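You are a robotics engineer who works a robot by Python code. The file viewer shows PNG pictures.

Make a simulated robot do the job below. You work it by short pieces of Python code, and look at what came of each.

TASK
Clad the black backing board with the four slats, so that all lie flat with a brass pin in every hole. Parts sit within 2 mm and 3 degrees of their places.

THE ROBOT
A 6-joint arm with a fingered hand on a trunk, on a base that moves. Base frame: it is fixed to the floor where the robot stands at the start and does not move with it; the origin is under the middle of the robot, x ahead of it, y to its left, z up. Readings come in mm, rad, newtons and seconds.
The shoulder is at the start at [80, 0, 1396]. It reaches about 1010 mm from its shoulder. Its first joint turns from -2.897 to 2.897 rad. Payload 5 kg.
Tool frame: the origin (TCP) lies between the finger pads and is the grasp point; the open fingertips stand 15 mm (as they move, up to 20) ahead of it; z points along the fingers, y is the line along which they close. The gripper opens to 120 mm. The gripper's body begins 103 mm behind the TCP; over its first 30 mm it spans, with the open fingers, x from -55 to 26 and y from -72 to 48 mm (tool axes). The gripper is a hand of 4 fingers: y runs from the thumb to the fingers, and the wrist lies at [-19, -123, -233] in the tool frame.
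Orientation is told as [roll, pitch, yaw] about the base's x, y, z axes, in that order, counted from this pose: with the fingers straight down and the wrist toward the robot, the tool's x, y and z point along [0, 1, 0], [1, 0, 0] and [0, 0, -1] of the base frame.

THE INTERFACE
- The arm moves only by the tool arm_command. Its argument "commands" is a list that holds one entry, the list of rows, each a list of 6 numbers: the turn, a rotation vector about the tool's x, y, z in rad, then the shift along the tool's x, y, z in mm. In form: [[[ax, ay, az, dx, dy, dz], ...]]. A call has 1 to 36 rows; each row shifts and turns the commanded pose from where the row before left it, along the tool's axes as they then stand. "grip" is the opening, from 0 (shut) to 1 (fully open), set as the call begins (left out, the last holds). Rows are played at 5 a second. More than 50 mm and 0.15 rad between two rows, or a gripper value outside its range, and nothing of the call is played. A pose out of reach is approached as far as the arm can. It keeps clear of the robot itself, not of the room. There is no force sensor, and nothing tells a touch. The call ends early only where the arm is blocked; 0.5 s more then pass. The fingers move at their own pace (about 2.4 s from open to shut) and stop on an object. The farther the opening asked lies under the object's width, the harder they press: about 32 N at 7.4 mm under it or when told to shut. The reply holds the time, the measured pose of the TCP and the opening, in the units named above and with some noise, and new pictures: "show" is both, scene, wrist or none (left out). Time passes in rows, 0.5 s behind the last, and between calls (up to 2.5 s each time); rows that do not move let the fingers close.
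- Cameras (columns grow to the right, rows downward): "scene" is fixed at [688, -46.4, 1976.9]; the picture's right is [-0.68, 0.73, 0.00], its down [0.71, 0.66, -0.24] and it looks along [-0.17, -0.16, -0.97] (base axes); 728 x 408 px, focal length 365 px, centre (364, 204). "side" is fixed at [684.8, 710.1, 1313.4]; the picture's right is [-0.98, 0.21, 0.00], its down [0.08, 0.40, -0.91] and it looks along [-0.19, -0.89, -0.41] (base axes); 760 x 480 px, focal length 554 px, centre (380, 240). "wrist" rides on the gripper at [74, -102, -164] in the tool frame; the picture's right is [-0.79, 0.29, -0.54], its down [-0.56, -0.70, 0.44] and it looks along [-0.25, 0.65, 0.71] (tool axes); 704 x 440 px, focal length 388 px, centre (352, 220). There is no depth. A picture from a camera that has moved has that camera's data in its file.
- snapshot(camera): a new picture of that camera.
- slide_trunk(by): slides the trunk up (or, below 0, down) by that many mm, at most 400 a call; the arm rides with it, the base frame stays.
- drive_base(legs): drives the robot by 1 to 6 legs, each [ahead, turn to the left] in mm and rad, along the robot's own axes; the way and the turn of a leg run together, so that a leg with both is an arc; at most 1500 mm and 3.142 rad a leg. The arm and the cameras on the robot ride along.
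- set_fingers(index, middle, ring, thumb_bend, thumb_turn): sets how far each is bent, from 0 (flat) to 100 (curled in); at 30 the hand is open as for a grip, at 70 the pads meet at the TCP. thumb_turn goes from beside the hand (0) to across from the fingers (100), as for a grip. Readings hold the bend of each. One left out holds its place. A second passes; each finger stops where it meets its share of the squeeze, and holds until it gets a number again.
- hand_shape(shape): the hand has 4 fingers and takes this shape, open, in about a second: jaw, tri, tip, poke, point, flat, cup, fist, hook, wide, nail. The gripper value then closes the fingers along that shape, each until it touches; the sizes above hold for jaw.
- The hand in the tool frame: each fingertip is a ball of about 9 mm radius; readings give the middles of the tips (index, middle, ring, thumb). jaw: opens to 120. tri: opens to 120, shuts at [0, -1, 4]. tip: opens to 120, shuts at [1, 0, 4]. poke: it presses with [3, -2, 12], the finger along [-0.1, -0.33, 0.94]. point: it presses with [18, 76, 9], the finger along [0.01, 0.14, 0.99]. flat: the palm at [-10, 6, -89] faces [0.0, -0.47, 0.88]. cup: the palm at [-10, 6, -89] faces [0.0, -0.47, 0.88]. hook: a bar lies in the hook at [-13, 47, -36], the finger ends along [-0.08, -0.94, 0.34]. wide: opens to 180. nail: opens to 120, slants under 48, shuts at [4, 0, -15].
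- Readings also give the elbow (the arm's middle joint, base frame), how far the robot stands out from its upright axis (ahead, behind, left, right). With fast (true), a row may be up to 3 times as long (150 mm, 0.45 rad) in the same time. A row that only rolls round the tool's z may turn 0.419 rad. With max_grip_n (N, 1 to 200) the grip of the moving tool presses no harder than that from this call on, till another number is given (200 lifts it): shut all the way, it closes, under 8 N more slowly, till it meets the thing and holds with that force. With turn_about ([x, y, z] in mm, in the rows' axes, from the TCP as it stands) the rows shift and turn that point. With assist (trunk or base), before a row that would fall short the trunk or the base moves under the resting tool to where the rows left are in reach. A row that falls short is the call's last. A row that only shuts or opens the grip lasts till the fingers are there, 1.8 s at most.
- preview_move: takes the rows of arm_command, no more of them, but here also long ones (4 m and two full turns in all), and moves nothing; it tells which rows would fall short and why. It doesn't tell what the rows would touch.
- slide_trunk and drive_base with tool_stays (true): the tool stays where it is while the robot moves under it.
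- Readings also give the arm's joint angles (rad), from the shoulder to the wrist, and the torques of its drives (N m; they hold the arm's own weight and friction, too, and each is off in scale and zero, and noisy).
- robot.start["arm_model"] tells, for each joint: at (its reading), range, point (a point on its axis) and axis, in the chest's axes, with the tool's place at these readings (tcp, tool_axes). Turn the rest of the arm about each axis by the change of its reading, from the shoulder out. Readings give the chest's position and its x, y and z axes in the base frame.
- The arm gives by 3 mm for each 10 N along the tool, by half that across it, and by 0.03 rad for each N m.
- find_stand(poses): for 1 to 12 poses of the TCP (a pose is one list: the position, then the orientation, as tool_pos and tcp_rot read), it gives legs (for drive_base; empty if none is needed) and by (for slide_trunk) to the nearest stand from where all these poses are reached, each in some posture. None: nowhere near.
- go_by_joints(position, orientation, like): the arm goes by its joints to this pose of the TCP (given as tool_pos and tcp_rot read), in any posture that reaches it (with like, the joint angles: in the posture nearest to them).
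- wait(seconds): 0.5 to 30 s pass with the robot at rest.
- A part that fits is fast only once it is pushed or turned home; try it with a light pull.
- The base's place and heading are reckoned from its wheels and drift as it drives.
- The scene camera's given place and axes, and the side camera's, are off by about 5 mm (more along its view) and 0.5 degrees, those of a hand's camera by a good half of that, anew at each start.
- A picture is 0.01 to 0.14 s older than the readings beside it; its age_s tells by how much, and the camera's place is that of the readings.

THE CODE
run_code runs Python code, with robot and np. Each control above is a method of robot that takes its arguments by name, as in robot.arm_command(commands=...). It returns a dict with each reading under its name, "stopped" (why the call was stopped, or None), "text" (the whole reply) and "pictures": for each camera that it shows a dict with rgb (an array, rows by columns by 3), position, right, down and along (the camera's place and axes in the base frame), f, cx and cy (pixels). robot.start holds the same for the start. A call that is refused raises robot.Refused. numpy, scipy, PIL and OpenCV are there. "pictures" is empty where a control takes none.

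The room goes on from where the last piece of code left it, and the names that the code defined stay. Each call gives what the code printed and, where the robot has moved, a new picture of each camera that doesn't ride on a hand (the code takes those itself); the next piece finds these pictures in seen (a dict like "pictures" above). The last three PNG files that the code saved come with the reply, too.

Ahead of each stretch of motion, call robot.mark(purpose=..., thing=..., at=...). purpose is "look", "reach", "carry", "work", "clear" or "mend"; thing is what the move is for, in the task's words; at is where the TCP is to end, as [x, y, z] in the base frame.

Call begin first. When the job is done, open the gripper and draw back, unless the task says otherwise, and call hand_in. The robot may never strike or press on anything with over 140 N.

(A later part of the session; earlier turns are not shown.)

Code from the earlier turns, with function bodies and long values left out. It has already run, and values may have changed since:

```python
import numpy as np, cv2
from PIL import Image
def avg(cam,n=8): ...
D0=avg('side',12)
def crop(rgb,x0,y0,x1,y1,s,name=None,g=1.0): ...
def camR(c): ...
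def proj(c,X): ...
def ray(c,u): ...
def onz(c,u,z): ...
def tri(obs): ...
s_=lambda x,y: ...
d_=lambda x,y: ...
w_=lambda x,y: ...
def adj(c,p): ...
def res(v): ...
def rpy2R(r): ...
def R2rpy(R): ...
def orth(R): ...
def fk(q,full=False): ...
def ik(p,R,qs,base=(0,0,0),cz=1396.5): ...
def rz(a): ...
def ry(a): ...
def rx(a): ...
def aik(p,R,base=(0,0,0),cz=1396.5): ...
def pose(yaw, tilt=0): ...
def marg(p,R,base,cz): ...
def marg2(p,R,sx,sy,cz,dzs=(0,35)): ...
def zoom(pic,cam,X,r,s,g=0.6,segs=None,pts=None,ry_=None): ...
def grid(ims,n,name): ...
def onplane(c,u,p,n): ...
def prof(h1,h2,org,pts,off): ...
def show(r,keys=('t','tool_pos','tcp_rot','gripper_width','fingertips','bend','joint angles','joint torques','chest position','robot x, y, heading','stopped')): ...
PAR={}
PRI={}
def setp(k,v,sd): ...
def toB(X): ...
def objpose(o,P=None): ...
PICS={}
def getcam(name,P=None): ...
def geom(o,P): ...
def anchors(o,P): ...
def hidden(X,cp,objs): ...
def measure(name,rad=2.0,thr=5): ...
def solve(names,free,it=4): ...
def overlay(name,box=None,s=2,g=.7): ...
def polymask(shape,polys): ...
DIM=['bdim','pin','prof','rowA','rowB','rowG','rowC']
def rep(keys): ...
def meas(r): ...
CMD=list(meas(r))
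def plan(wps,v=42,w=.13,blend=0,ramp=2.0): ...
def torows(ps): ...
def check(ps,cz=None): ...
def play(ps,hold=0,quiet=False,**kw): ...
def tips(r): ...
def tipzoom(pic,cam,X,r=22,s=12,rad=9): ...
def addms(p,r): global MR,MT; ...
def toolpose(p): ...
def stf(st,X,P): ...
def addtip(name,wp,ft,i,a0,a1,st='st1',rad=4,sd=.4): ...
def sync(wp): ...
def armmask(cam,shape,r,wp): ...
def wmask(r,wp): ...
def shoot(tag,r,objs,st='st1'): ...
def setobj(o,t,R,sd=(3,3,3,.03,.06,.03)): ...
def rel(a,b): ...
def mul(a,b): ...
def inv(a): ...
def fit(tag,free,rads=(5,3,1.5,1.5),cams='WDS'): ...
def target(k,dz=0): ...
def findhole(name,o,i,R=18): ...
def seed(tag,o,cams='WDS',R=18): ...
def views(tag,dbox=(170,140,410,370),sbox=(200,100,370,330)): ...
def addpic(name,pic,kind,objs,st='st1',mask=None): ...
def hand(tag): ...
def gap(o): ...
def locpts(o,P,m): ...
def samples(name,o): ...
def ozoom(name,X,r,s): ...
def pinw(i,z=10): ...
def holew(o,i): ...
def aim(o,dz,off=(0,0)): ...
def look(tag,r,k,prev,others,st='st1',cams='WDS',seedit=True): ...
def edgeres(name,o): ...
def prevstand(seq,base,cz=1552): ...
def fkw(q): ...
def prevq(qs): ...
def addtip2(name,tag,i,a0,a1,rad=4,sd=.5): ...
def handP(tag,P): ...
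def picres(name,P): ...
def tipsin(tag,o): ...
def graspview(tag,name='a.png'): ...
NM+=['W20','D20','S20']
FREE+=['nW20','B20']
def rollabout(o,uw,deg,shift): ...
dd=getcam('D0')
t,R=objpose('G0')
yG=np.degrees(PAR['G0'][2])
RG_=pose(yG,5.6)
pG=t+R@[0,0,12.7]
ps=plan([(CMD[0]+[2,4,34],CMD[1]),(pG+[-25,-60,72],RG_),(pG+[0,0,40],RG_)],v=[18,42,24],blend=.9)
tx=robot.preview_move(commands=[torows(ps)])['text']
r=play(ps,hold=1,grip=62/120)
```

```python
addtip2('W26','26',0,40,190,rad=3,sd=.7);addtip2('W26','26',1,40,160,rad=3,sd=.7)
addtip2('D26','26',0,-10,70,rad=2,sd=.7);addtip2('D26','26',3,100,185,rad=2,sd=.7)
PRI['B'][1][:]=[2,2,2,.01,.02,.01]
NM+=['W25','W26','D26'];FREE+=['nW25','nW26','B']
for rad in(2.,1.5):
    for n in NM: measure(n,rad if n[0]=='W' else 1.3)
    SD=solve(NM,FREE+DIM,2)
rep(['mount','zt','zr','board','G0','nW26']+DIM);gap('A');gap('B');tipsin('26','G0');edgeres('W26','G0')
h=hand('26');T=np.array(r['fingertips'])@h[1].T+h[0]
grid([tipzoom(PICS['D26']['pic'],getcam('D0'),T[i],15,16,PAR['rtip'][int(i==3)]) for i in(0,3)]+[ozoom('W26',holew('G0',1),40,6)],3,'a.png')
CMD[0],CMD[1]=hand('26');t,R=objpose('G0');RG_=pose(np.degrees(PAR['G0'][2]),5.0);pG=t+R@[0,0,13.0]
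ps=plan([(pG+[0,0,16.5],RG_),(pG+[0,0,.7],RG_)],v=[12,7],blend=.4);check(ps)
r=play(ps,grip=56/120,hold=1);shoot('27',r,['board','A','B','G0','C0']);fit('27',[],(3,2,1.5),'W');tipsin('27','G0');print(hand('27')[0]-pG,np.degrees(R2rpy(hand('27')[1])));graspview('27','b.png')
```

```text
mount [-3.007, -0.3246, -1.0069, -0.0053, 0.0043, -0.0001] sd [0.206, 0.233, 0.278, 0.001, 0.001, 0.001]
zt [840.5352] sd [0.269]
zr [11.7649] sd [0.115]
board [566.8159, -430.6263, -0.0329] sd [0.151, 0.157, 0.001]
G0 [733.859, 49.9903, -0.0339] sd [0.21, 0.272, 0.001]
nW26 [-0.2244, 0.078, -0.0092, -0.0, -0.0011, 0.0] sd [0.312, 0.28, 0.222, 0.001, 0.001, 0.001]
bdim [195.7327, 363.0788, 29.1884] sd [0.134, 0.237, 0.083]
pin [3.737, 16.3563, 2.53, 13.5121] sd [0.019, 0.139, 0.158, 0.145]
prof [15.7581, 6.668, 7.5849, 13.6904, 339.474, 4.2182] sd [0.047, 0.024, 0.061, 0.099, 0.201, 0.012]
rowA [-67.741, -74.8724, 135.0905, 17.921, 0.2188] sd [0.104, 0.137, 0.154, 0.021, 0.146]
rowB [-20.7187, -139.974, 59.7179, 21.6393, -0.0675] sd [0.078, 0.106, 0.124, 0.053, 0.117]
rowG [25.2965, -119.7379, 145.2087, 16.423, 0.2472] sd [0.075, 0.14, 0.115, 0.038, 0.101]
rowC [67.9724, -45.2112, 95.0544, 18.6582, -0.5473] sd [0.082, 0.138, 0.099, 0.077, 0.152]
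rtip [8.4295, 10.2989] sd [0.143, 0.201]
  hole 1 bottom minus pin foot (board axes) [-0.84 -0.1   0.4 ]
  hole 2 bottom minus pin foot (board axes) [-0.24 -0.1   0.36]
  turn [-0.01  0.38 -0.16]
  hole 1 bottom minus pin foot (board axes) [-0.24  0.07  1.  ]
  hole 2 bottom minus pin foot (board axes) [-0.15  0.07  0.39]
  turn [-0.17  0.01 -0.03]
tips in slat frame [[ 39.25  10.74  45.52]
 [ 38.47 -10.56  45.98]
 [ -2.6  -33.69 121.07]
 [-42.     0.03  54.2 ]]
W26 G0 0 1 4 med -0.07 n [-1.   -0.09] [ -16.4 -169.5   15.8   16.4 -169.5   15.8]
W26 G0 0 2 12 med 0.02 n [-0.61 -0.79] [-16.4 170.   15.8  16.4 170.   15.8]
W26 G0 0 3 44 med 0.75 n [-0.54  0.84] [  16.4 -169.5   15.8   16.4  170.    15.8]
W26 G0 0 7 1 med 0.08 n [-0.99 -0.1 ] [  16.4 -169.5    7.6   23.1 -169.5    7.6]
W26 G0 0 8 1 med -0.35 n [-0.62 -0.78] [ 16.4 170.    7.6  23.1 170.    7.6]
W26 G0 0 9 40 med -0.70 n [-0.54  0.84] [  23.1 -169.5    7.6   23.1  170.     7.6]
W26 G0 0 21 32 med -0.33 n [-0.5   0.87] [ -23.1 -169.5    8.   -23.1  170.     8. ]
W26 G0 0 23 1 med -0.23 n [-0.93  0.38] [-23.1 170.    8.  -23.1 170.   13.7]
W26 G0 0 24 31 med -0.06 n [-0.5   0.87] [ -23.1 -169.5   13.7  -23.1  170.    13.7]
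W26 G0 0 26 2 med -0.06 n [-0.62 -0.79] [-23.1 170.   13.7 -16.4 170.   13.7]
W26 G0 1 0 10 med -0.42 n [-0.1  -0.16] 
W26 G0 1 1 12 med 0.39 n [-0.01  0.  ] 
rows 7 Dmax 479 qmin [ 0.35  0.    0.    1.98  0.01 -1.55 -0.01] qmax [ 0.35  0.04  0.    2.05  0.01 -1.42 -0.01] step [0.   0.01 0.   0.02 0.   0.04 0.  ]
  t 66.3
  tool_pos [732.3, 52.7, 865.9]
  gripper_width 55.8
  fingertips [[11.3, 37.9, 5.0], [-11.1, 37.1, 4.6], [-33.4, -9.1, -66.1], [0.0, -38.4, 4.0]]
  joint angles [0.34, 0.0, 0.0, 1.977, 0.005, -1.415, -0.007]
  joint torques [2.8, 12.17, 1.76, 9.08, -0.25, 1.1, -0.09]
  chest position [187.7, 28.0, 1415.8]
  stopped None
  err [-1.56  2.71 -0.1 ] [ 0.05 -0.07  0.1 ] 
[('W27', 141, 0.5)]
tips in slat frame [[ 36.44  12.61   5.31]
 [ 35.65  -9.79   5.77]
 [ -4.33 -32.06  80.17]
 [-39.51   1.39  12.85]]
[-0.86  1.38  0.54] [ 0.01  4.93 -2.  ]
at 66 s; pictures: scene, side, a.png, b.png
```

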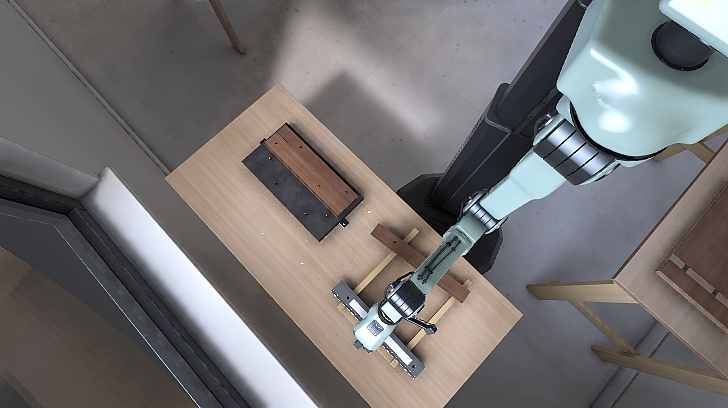

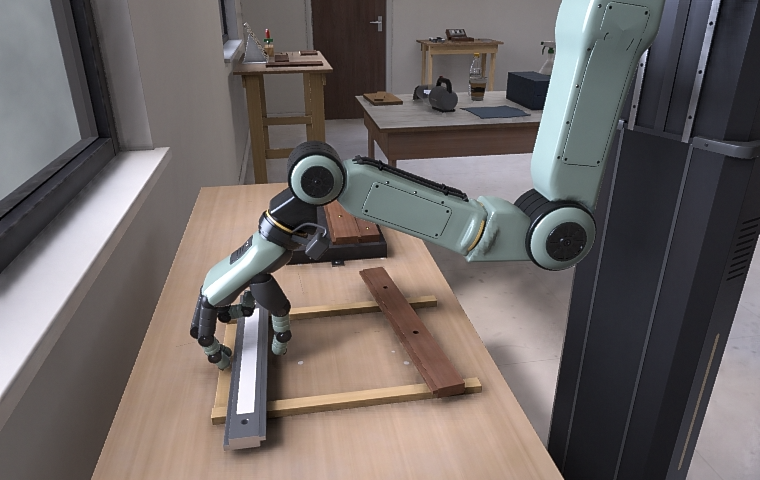

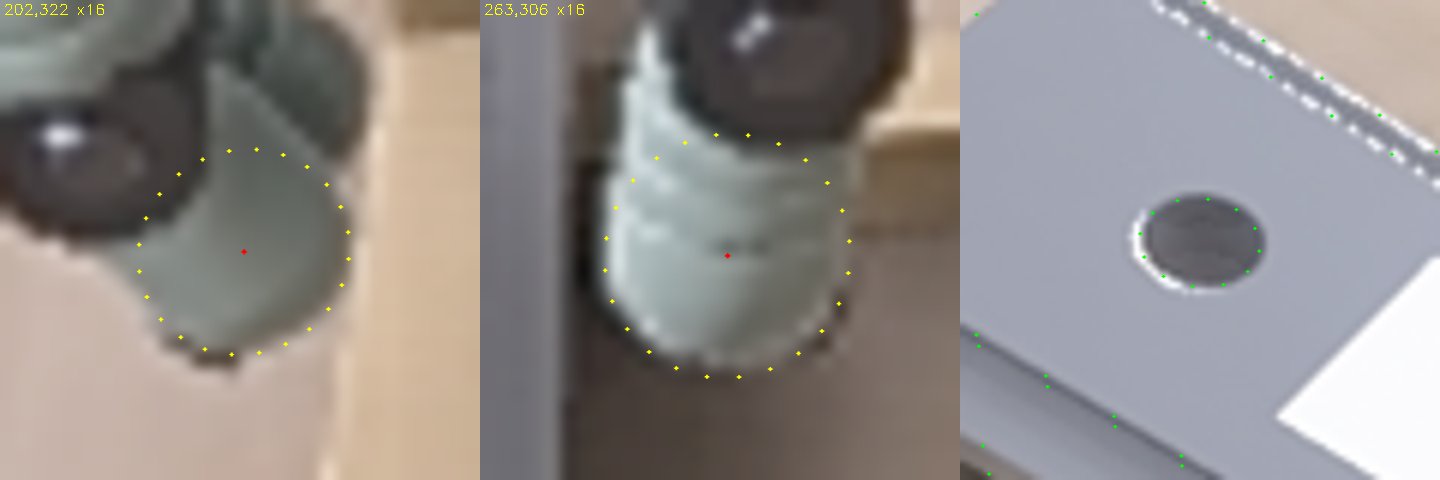

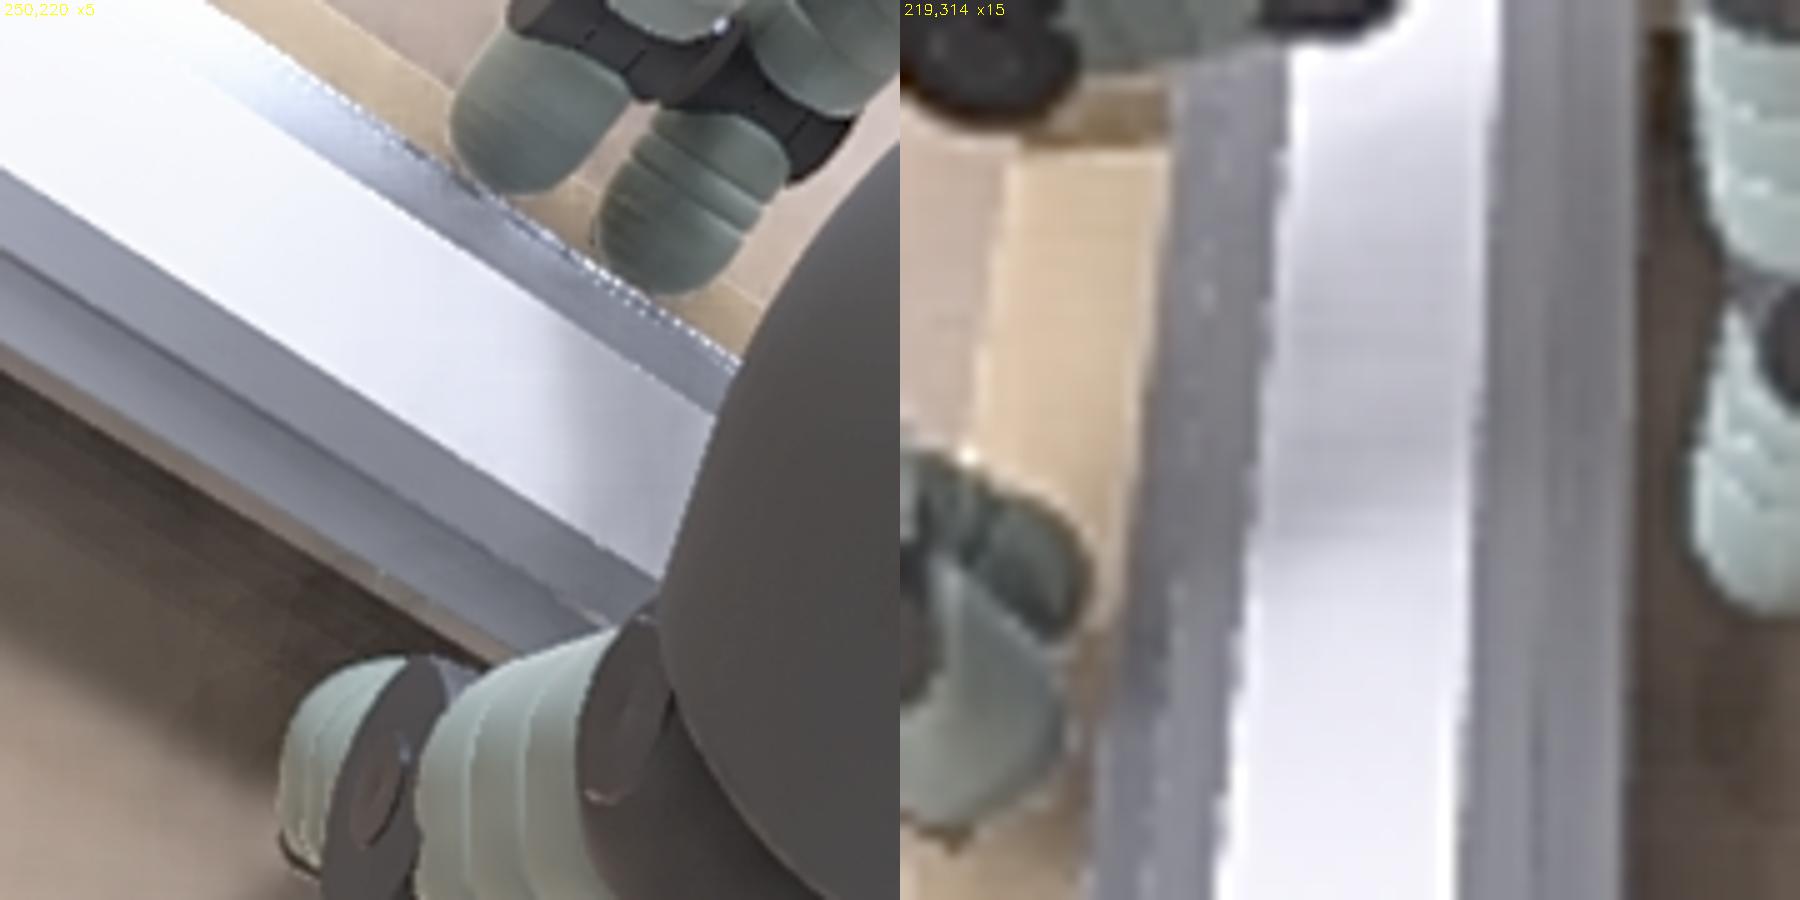

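```python
r=play([(CMD[0]+[.7,-1.,-.9],CMD[1])],hold=5,grip=0,max_grip_n=25)
shoot('28',r,['board','A','B','G28','C0']);setobj('G28',*objpose('G0'));seed('28','G28');fit('28',['G28'],(3,3,1.5,1.5));tipsin('28','G28')
h=rel(objpose('G28'),hand('28'));tp=np.array(r['fingertips'])@h[1].T+h[0]
ok=r['gripper_width']>35 and max(tp[:2,2])<7.3 and tp[3,2]<13.6;print(ok)
if ok:
    pt,Rt=mul(target('G',14),h)
    robot.mark(purpose='carry',thing='third slat (grey) to the third pin row',at=pt.round(1).tolist())
    r=play(plan([(CMD[0]+[0,0,9],CMD[1])],v=2.5,ramp=1),hold=1);look('29',r,'G','28',['A','B','C0']);tipsin('29','G29');views('29',(150,200,390,470),(290,230,460,408))
else: graspview('28')
```

```text
t 68.0
  tool_pos [735.2, 50.4, 864.4]
  gripper_width 39.4
  fingertips [[11.1, 28.8, 4.9], [-11.3, 29.3, 5.2], [-33.1, -7.5, -73.1], [0.2, -31.1, 3.5]]
  joint angles [0.344, 0.002, 0.0, 1.972, 0.009, -1.41, -0.012]
  joint torques [3.42, 13.47, 1.73, 9.24, -0.18, 0.98, -0.09]
  chest position [187.6, 28.0, 1415.8]
  stopped None
  err [ 0.64  1.41 -0.7 ] [ 0.05 -0.19 -0.01] 
W28 [(0, [518.0, 406.4]), (1, [88.7, 130.5])]
D28 [(1, [244.9, 421.8])]
S28 [(0, [348.2, 297.8]), (1, [413.7, 366.6])]
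G28 [733.18  50.05 852.01] [ 0.18  0.51 -1.85] sd [0.14 0.26 0.28] [0.08 0.2  0.05]
[('W28', 138, 0.46), ('D28', 224, 0.31), ('S28', 137, 0.16)]
tips in slat frame [[ 29.65  11.21   5.12]
 [ 30.09 -11.19   4.81]
 [ -0.78 -32.86  85.67]
 [-29.99   0.4   11.01]]
True
  t 69.4
  tool_pos [733.8, 51.1, 873.9]
  gripper_width 39.3
  fingertips [[11.1, 28.8, 4.9], [-11.3, 29.3, 5.2], [-33.5, -4.8, -76.9], [0.2, -31.1, 3.5]]
  joint angles [0.344, 0.007, 0.0, 1.995, 0.007, -1.44, -0.009]
  joint torques [3.02, 13.69, 1.74, 9.8, -0.15, 1.22, -0.07]
  chest position [187.6, 28.0, 1415.8]
  stopped None
  err [-0.76  2.11 -0.2 ] [-0.06 -0.19 -0.  ] 
W29 [(0, [517.2, 406.0]), (1, [88.4, 130.1])]
D29 [(1, [244.6, 415.2])]
S29 [(0, [348.3, 297.7]), (1, [415.4, 367.4])]
G29 [732.4   50.63 861.99] [ 0.23  0.52 -1.87] sd [0.14 0.26 0.28] [0.08 0.2  0.05]
[('W29', 135, 0.35), ('D29', 234, 0.27), ('S29', 145, 0.16)]
  hole 1 bottom minus pin foot (board axes) [124.38 486.45  -8.22]
  hole 2 bottom minus pin foot (board axes) [124.3  486.45  -7.14]
  turn [0.23 0.52 0.02]
  in hand 28 [-0.14 -0.36 12.23] [-4.29  0.06 -0.08]
  in hand 29 [ 0.01 -0.33 12.37] [-4.19  0.19 -0.11]
tips in slat frame [[ 29.62  11.05   5.29]
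 [ 30.06 -11.35   5.03]
 [  2.   -33.21  89.47]
 [-30.04   0.28  11.1 ]]
at 69 s; pictures: scene, side, a.png, b.png
```

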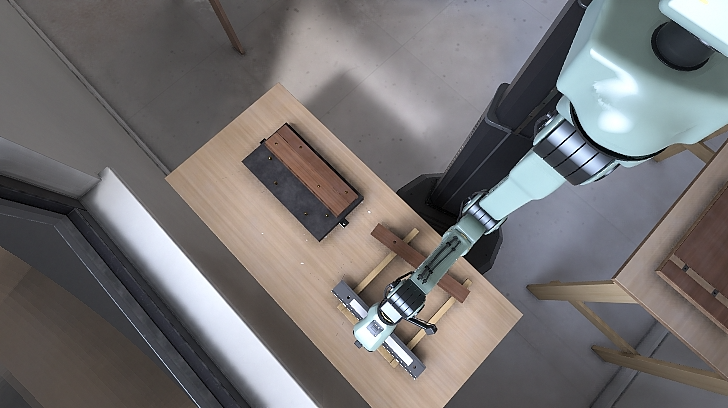

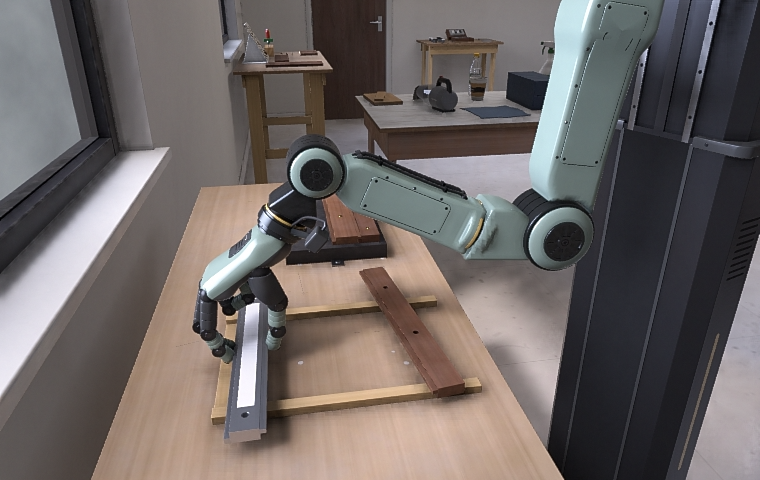

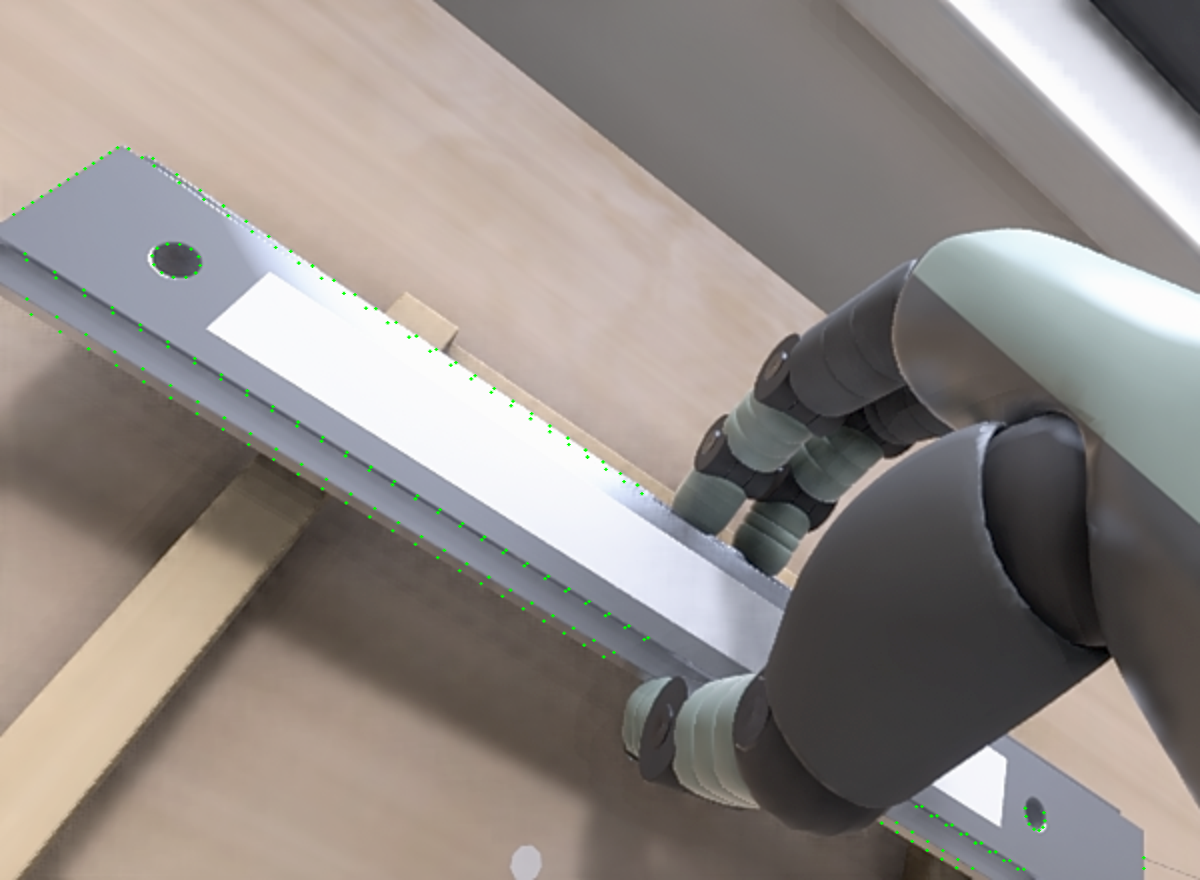

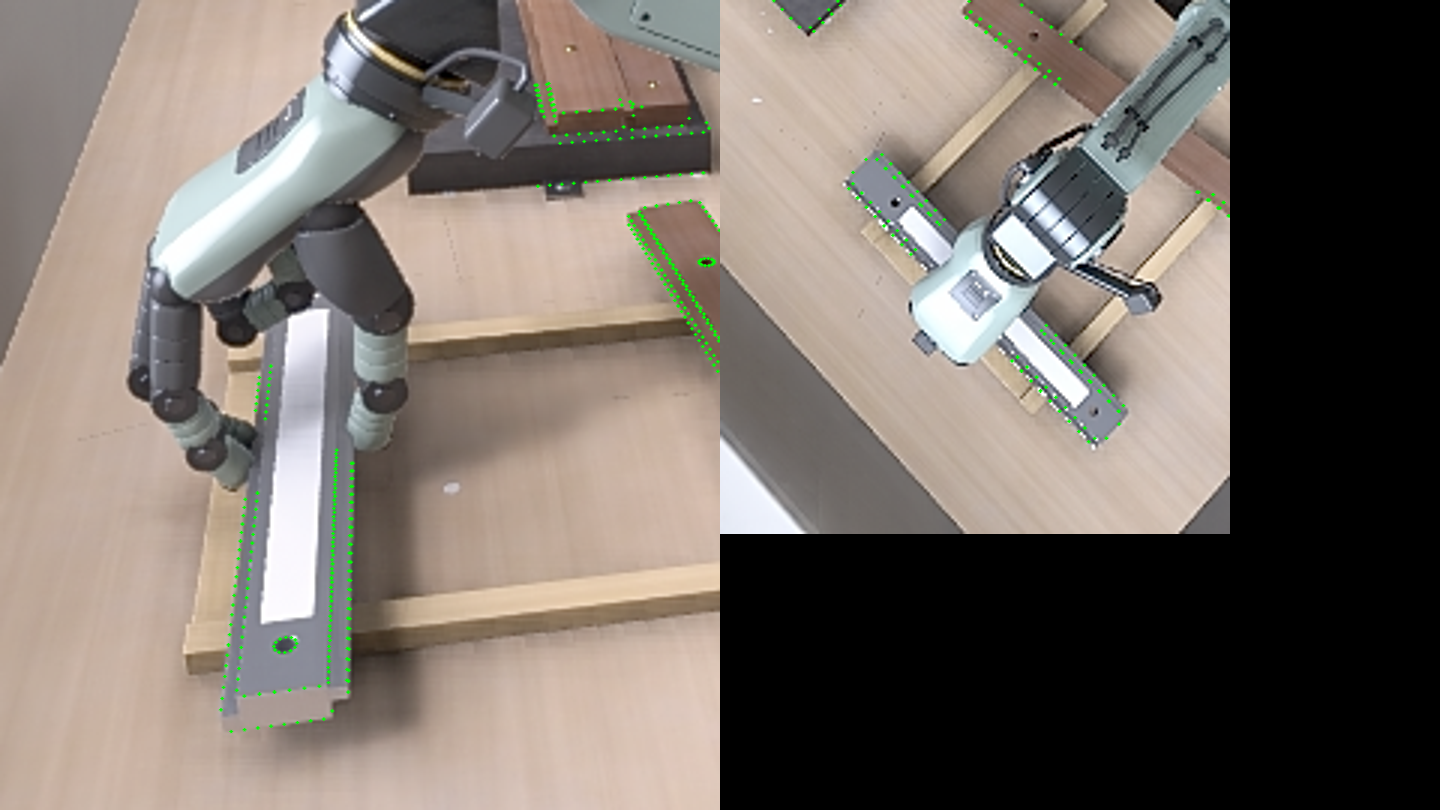

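```python
def aim(o,dz,off=(0,0),roll=0):
    t,R=target(o[0],dz);t=t+R@[off[0],off[1],0];return mul(mul((t,R@ry(np.radians(roll))),inv(objpose(o))),tuple(CMD))
pe,Re=aim('G29',25,roll=4.5)
ps=plan([(CMD[0]+[-3,-10,36],CMD[1]),(np.array([700,-70,pe[2]+22]),Re),(pe+[8,30,18],Re),(pe,Re)],v=[16,34,38,12],w=.05,blend=.9);check(ps)
HS=rel(hand('29'),objpose('G29'));print(np.array([mul(p,HS)[0] for p in ps])[::2])
tx=robot.preview_move(commands=[torows(ps)])['text'];assert tx.startswith('every'),tx
r=play(ps,hold=1);look('30',r,'G','29',['A','B','C0']);tipsin('30','G30');views('30')
```

```text
rows 20 Dmax 615 qmin [ 0.35  0.01  0.    1.44  0.01 -1.76 -0.98] qmax [ 1.41  0.49  0.    2.1   0.43 -1.46 -0.02] step [0.09 0.05 0.   0.09 0.04 0.05 0.08]
[[ 732.81   47.92  865.59]
 [ 728.89   34.77  890.22]
 [ 714.48  -13.66  906.58]
 [ 695.1   -79.23  914.84]
 [ 674.32 -150.48  915.51]
 [ 653.27 -222.8   914.65]
 [ 632.23 -295.14  913.78]
 [ 611.69 -365.78  912.56]
 [ 598.61 -411.58  906.09]
 [ 593.5  -430.55  895.98]]
  t 73.6
  tool_pos [594.8, -433.4, 904.9]
  gripper_width 39.1
  fingertips [[11.1, 28.8, 4.9], [-11.3, 29.3, 5.2], [-33.5, -4.8, -76.9], [0.2, -31.1, 3.5]]
  joint angles [1.414, 0.489, 0.0, 1.426, 0.431, -1.662, -0.988]
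  joint torques [2.87, 25.24, 1.81, 9.78, 0.8, 0.46, -0.14]
  chest position [187.7, 27.6, 1415.8]
  stopped None
  err [-0.29 -0.32 -1.76] [ 0.18 -0.1   0.23] 
W30 [(0, [517.7, 406.4]), (1, [88.7, 130.6])]
D30 [(0, [310.7, 181.5]), (1, [319.2, 223.0])]
S30 [(1, [325.2, 214.3])]
G30 [ 593.82 -434.3   891.66] [-0.05  4.42 -1.79] sd [0.1  0.08 0.16] [0.07 0.22 0.04]
[('W30', 265, 0.33), ('D30', 355, 0.21), ('S30', 76, 0.18)]
  hole 1 bottom minus pin foot (board axes) [ 2.03 -2.78 22.04]
  hole 2 bottom minus pin foot (board axes) [ 1.55 -2.78 21.8 ]
  turn [-0.06  4.42  0.1 ]
  in hand 29 [ 0.02 -0.3  12.38] [-4.19  0.19 -0.11]
  in hand 30 [ 0.1  -0.04 12.57] [-4.45 -0.08 -0.02]
tips in slat frame [[ 29.35  10.98   5.42]
 [ 29.82 -11.42   5.05]
 [  2.18 -33.72  89.52]
 [-30.26   0.1   11.45]]
at 74 s; pictures: scene, side, a.png, b.png
```

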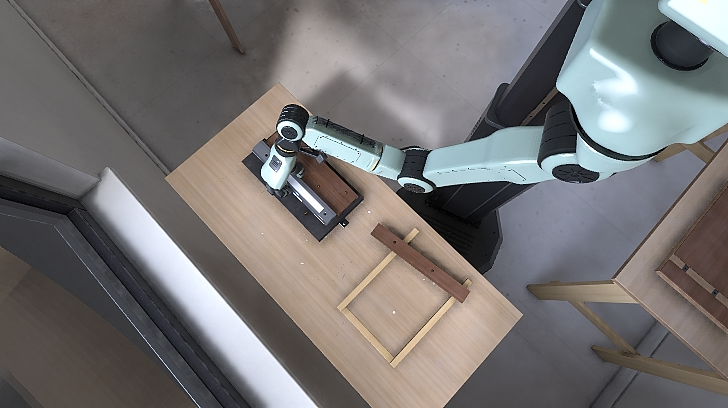

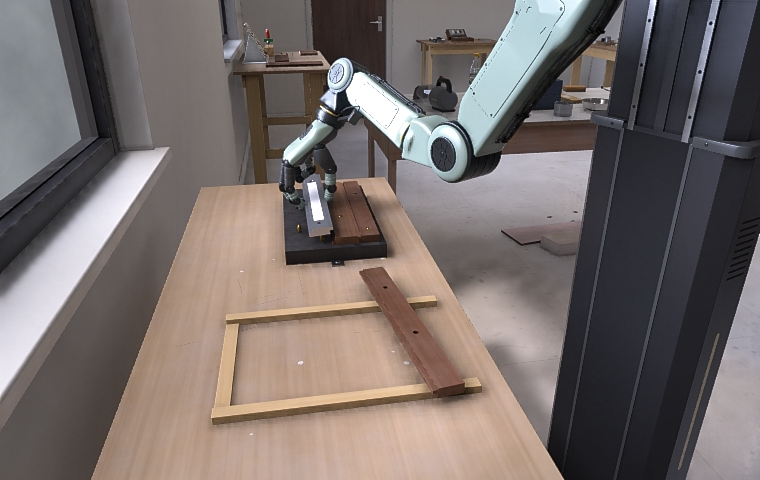

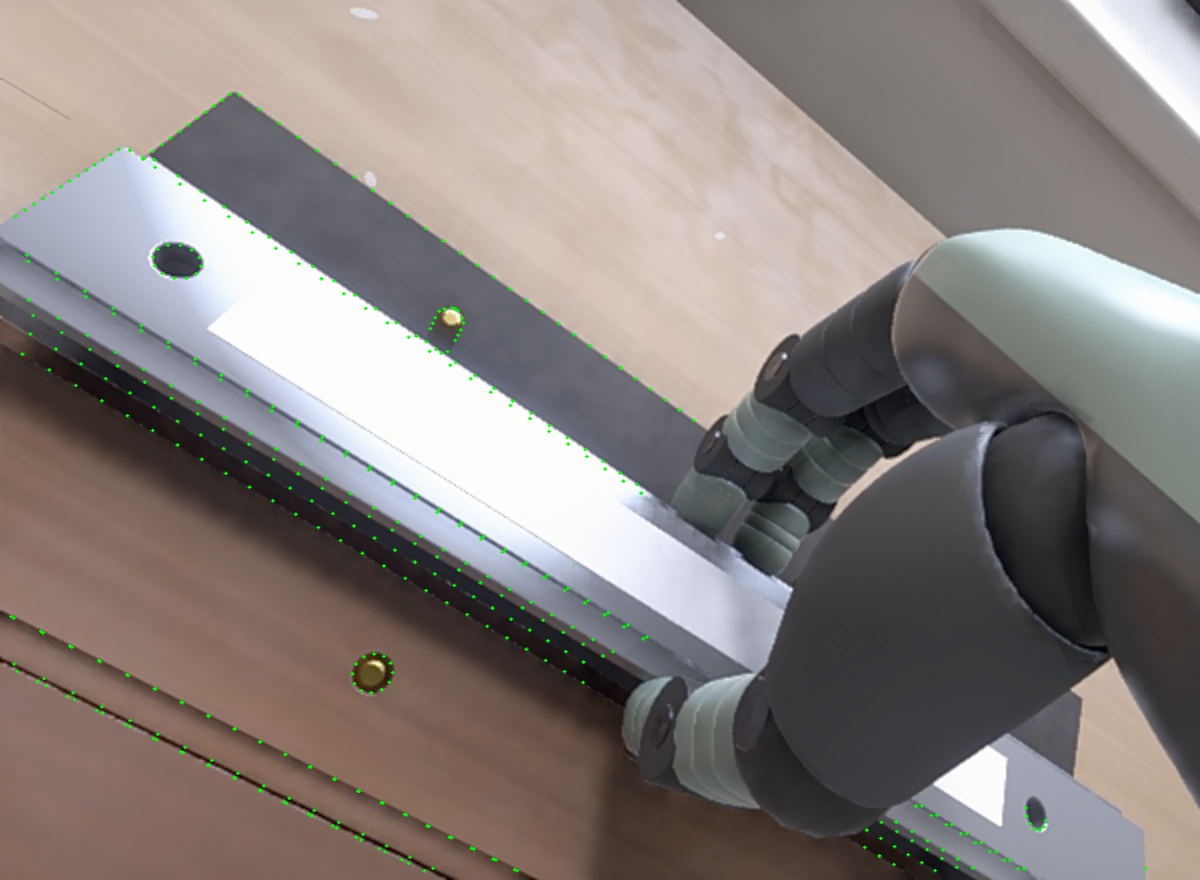

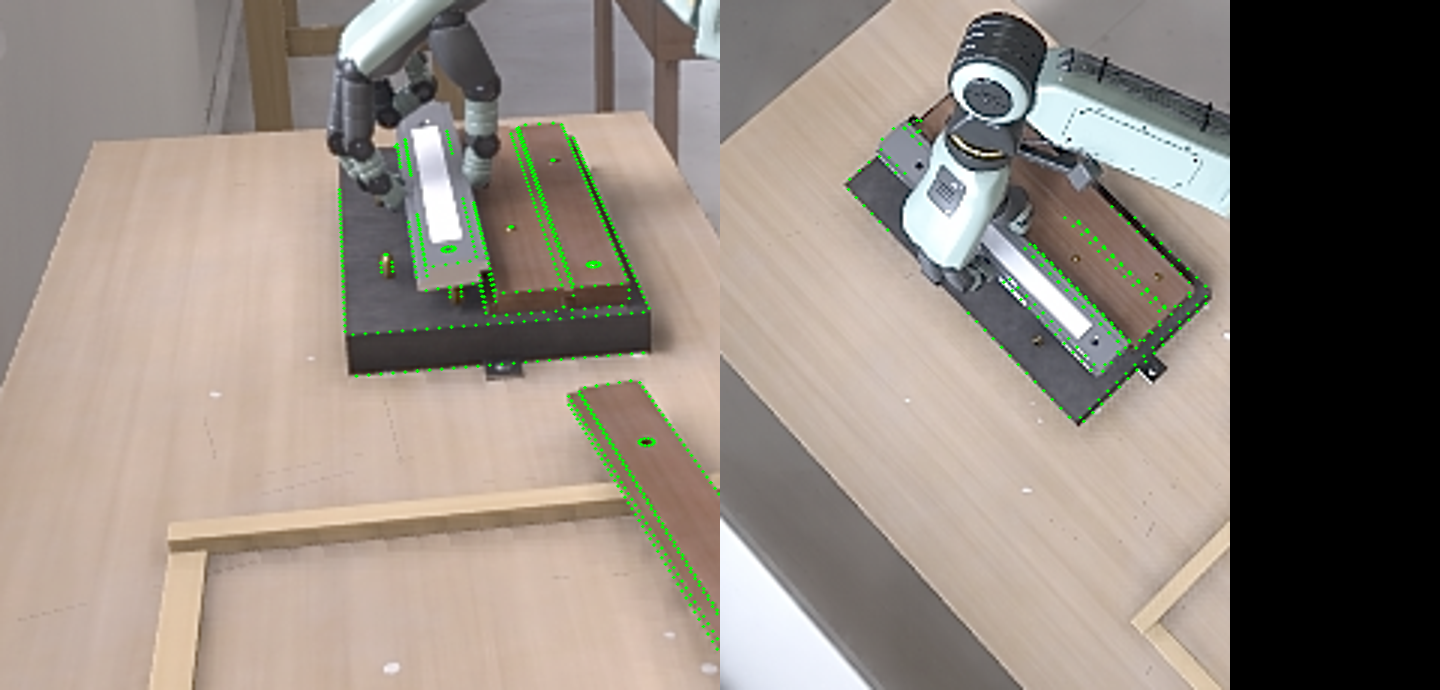

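```python
ps=plan([aim('G30',19.3,off=(.3,-.7),roll=4.5)],v=1.6,w=.007,ramp=1)
r=play(ps,hold=1);look('31',r,'G','30',['A','B','C0']);tipsin('31','G31')
grid([ozoom('W31',holew('G31',1),24,10),ozoom('W31',holew('G31',0),24,10),ozoom('W31',pinw(7),24,10),ozoom('W31',holew('B',1),24,10),ozoom('D31',holew('G31',1)-[0,0,15],24,10),ozoom('S31',holew('G31',1),24,10)],3,'a.png')
```

```text
t 74.7
  tool_pos [593.8, -432.1, 904.0]
  gripper_width 39.1
  fingertips [[11.1, 28.8, 4.9], [-11.3, 29.3, 5.2], [-33.5, -4.8, -76.9], [0.2, -31.1, 3.5]]
  joint angles [1.412, 0.482, 0.0, 1.435, 0.429, -1.662, -0.988]
  joint torques [3.27, 25.44, 1.75, 9.3, 0.84, 0.43, -0.06]
  chest position [187.7, 27.5, 1415.8]
  stopped None
  err [ 0.13 -1.13 -0.03] [ 0.01 -0.18  0.35] 
W31 [(0, [517.7, 406.4]), (1, [88.5, 130.5])]
D31 [(0, [311.2, 181.5]), (1, [319.9, 223.5])]
S31 [(1, [325.2, 214.2])]
G31 [ 592.92 -432.71  891.54] [-0.12  4.64 -1.79] sd [0.1  0.08 0.16] [0.07 0.22 0.04]
[('W31', 267, 0.29), ('D31', 364, 0.22), ('S31', 77, 0.19)]
  hole 1 bottom minus pin foot (board axes) [ 1.09 -1.23 22.07]
  hole 2 bottom minus pin foot (board axes) [ 0.59 -1.23 21.51]
  turn [-0.12  4.64  0.1 ]
  in hand 30 [ 0.1  -0.04 12.57] [-4.45 -0.08 -0.02]
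  in hand 31 [-0.07 -0.14 12.5 ] [-4.27  0.01 -0.06]
tips in slat frame [[ 29.44  11.14   5.42]
 [ 29.89 -11.26   5.09]
 [  1.97 -33.41  89.5 ]
 [-30.2    0.3   11.28]]
at 75 s; pictures: scene, side, a.png
```

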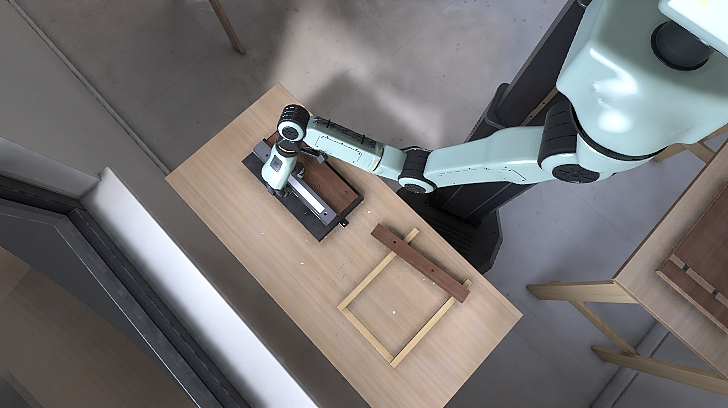

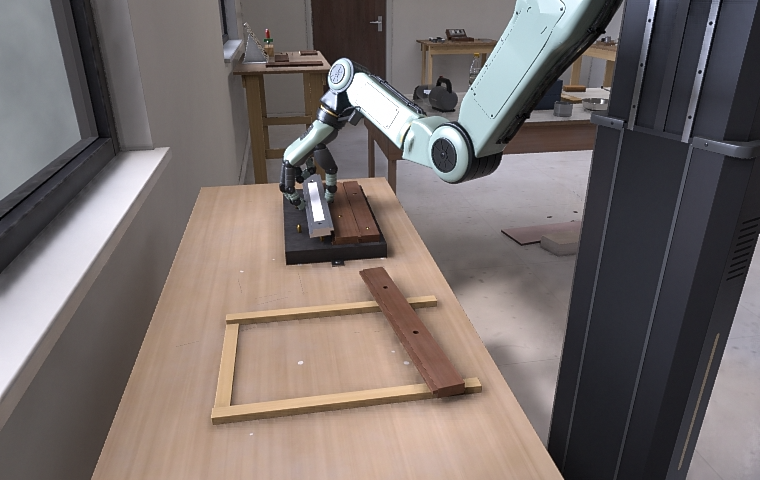

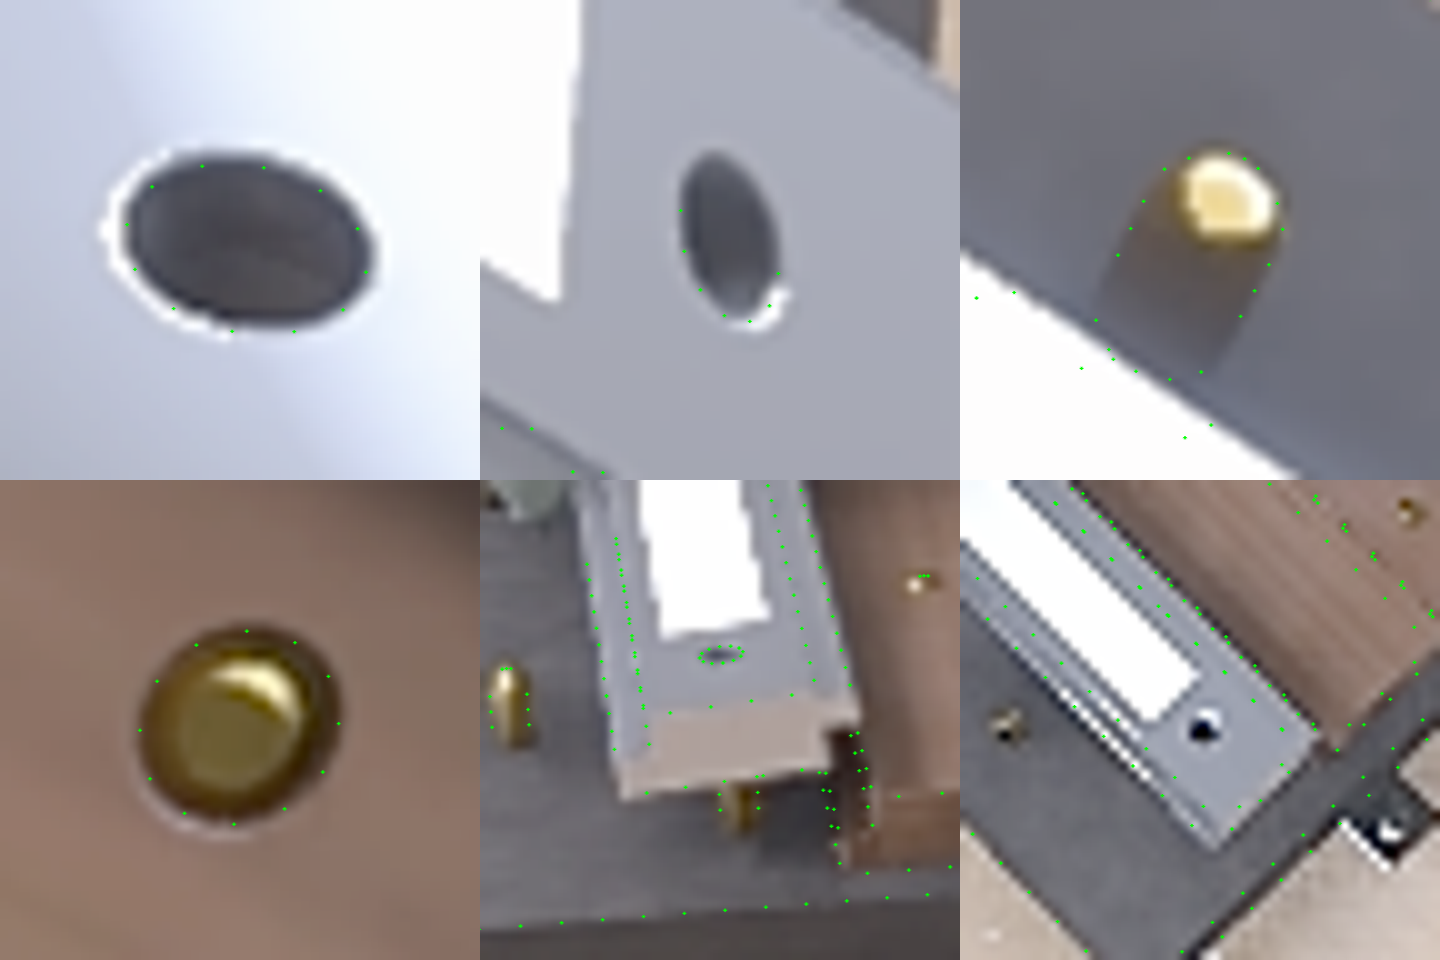

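```python
ps=plan([aim('G31',18.8,roll=4.5)],v=1.4,w=.007,ramp=1)
r=play(ps,hold=1);look('32',r,'G','31',['A','B','C0'])
```

```text
t 76.0
  tool_pos [593.7, -430.9, 900.6]
  gripper_width 38.7
  fingertips [[11.1, 28.8, 4.9], [-11.3, 29.3, 5.2], [-33.5, -4.8, -76.9], [1.2, -31.6, 3.1]]
  joint angles [1.414, 0.473, 0.0, 1.438, 0.429, -1.656, -0.99]
  joint torques [3.31, 25.11, 1.57, 9.36, 0.87, 0.4, -0.09]
  chest position [187.7, 27.6, 1415.8]
  stopped None
  err [ 0.88 -1.16 -0.42] [-0.11 -0.03  0.46] 
W32 [(0, [517.2, 409.6]), (1, [91.6, 127.4])]
D32 [(0, [312.8, 182.9]), (1, [319.5, 226.3])]
S32 [(1, [326.0, 215.4])]
G32 [ 591.72 -429.89  887.53] [-0.4   4.35 -2.7 ] sd [0.1  0.08 0.15] [0.06 0.21 0.04]
[('W32', 259, 0.27), ('D32', 361, 0.2), ('S32', 75, 0.16)]
  hole 1 bottom minus pin foot (board axes) [-2.07  1.57 18.64]
  hole 2 bottom minus pin foot (board axes) [ 1.55  1.54 16.8 ]
  turn [-0.37  4.35 -0.8 ]
  in hand 31 [-0.06 -0.16 12.5 ] [-4.27  0.01 -0.06]
  in hand 32 [ 0.53 -0.09 12.69] [-4.59 -0.15  0.87]
at 76 s; pictures: scene, side
```

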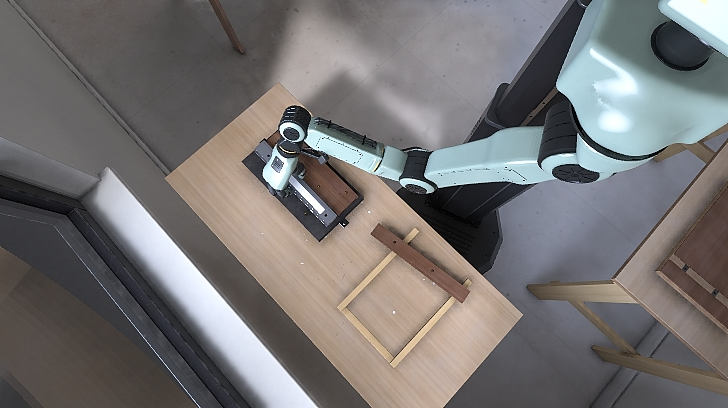

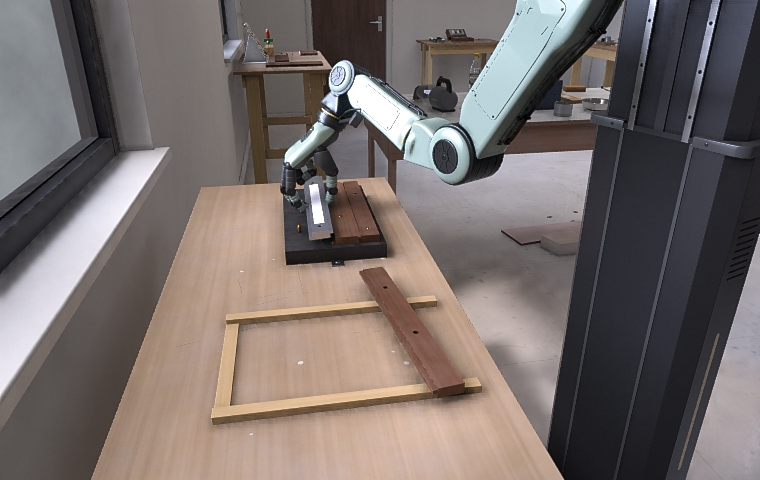

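```python
ps=plan([aim('G32',18.3,off=(0,.2),roll=4.5)],v=1.,w=.007,ramp=1)
r=play(ps,hold=1);look('33',r,'G','32',['A','B','C0'])
```

```text
t 77.1
  tool_pos [593.6, -431.4, 899.9]
  gripper_width 38.7
  fingertips [[11.1, 28.8, 4.9], [-11.3, 29.3, 5.2], [-33.5, -4.8, -76.9], [1.2, -31.6, 3.1]]
  joint angles [1.414, 0.489, 0.0, 1.417, 0.429, -1.663, -0.998]
  joint torques [2.49, 26.0, 1.62, 9.02, 0.75, 0.45, -0.11]
  chest position [187.6, 27.8, 1415.8]
  stopped None
  err [ 0.36 -0.21 -1.61] [ 0.07  0.27 -0.07] 
W33 [(0, [517.2, 409.7]), (1, [91.4, 127.3])]
D33 [(1, [319.8, 224.9])]
S33 [(1, [325.7, 214.6])]
G33 [ 591.96 -432.02  888.6 ] [-0.04  4.88 -2.21] sd [0.1  0.08 0.16] [0.06 0.22 0.04]
[('W33', 259, 0.26), ('D33', 367, 0.2), ('S33', 74, 0.18)]
  hole 1 bottom minus pin foot (board axes) [-0.8  -0.57 18.96]
  hole 2 bottom minus pin foot (board axes) [ 0.7  -0.57 18.76]
  turn [-0.03  4.88 -0.32]
  in hand 32 [ 0.52 -0.09 12.69] [-4.59 -0.16  0.87]
  in hand 33 [ 0.56 -0.07 12.67] [-4.53 -0.18  0.88]
at 77 s; pictures: scene, side
```

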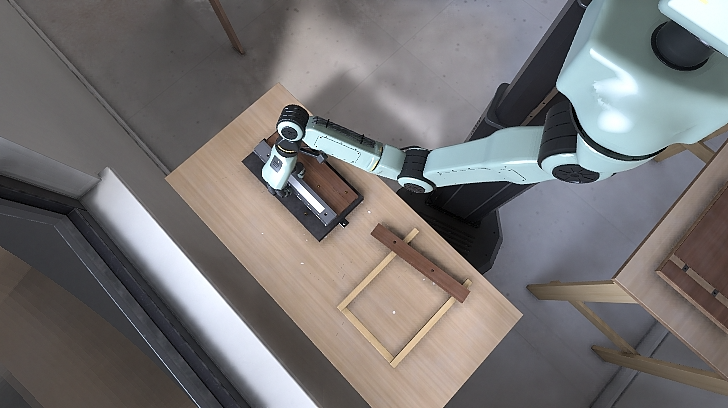

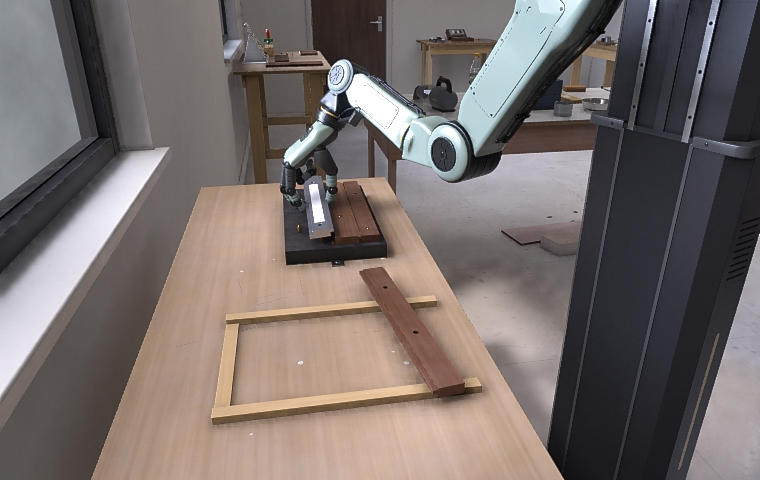

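```python
ps=plan([aim('G33',17.6,off=(0,-.5),roll=4.7),aim('G33',13.0,off=(0,-.4),roll=4.7)],v=1.4,w=.006,ramp=1)
r=play(ps,hold=1);look('34',r,'G','33',['A','B','C0']);tipsin('34','G34');views('34')
```

```text
t 78.6
  tool_pos [592.8, -430.8, 895.3]
  gripper_width 38.7
  fingertips [[11.1, 28.8, 4.9], [-11.3, 29.3, 5.2], [-33.5, -4.8, -76.9], [1.2, -31.6, 3.1]]
  joint angles [1.417, 0.487, 0.0, 1.401, 0.438, -1.653, -1.011]
  joint torques [2.74, 24.48, 1.88, 8.82, 0.79, 0.26, -0.1]
  chest position [187.5, 27.7, 1415.8]
  stopped None
  err [-0.52  0.23 -0.34] [0.25 0.04 0.15] 
W34 [(0, [519.4, 409.0]), (1, [90.8, 130.1])]
D34 [(0, [312.0, 184.5]), (1, [320.7, 228.2])]
S34 [(1, [326.4, 214.8])]
G34 [ 592.11 -431.9   882.39] [-0.31  4.67 -1.64] sd [0.1  0.08 0.16] [0.06 0.21 0.04]
[('W34', 236, 0.31), ('D34', 346, 0.19), ('S34', 76, 0.17)]
  hole 1 bottom minus pin foot (board axes) [ 0.6  -0.44 13.3 ]
  hole 2 bottom minus pin foot (board axes) [-0.67 -0.45 11.9 ]
  turn [-0.32  4.67  0.26]
  in hand 33 [ 0.56 -0.03 12.67] [-4.53 -0.18  0.88]
  in hand 34 [ 0.25 -0.31 12.43] [-4.27 -0.85  0.8 ]
tips in slat frame [[ 29.44  11.17   5.51]
 [ 30.22 -11.22   4.83]
 [  2.64 -35.08  88.89]
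 [-30.52   0.37  11.65]]
at 79 s; pictures: scene, side, a.png, b.png
```

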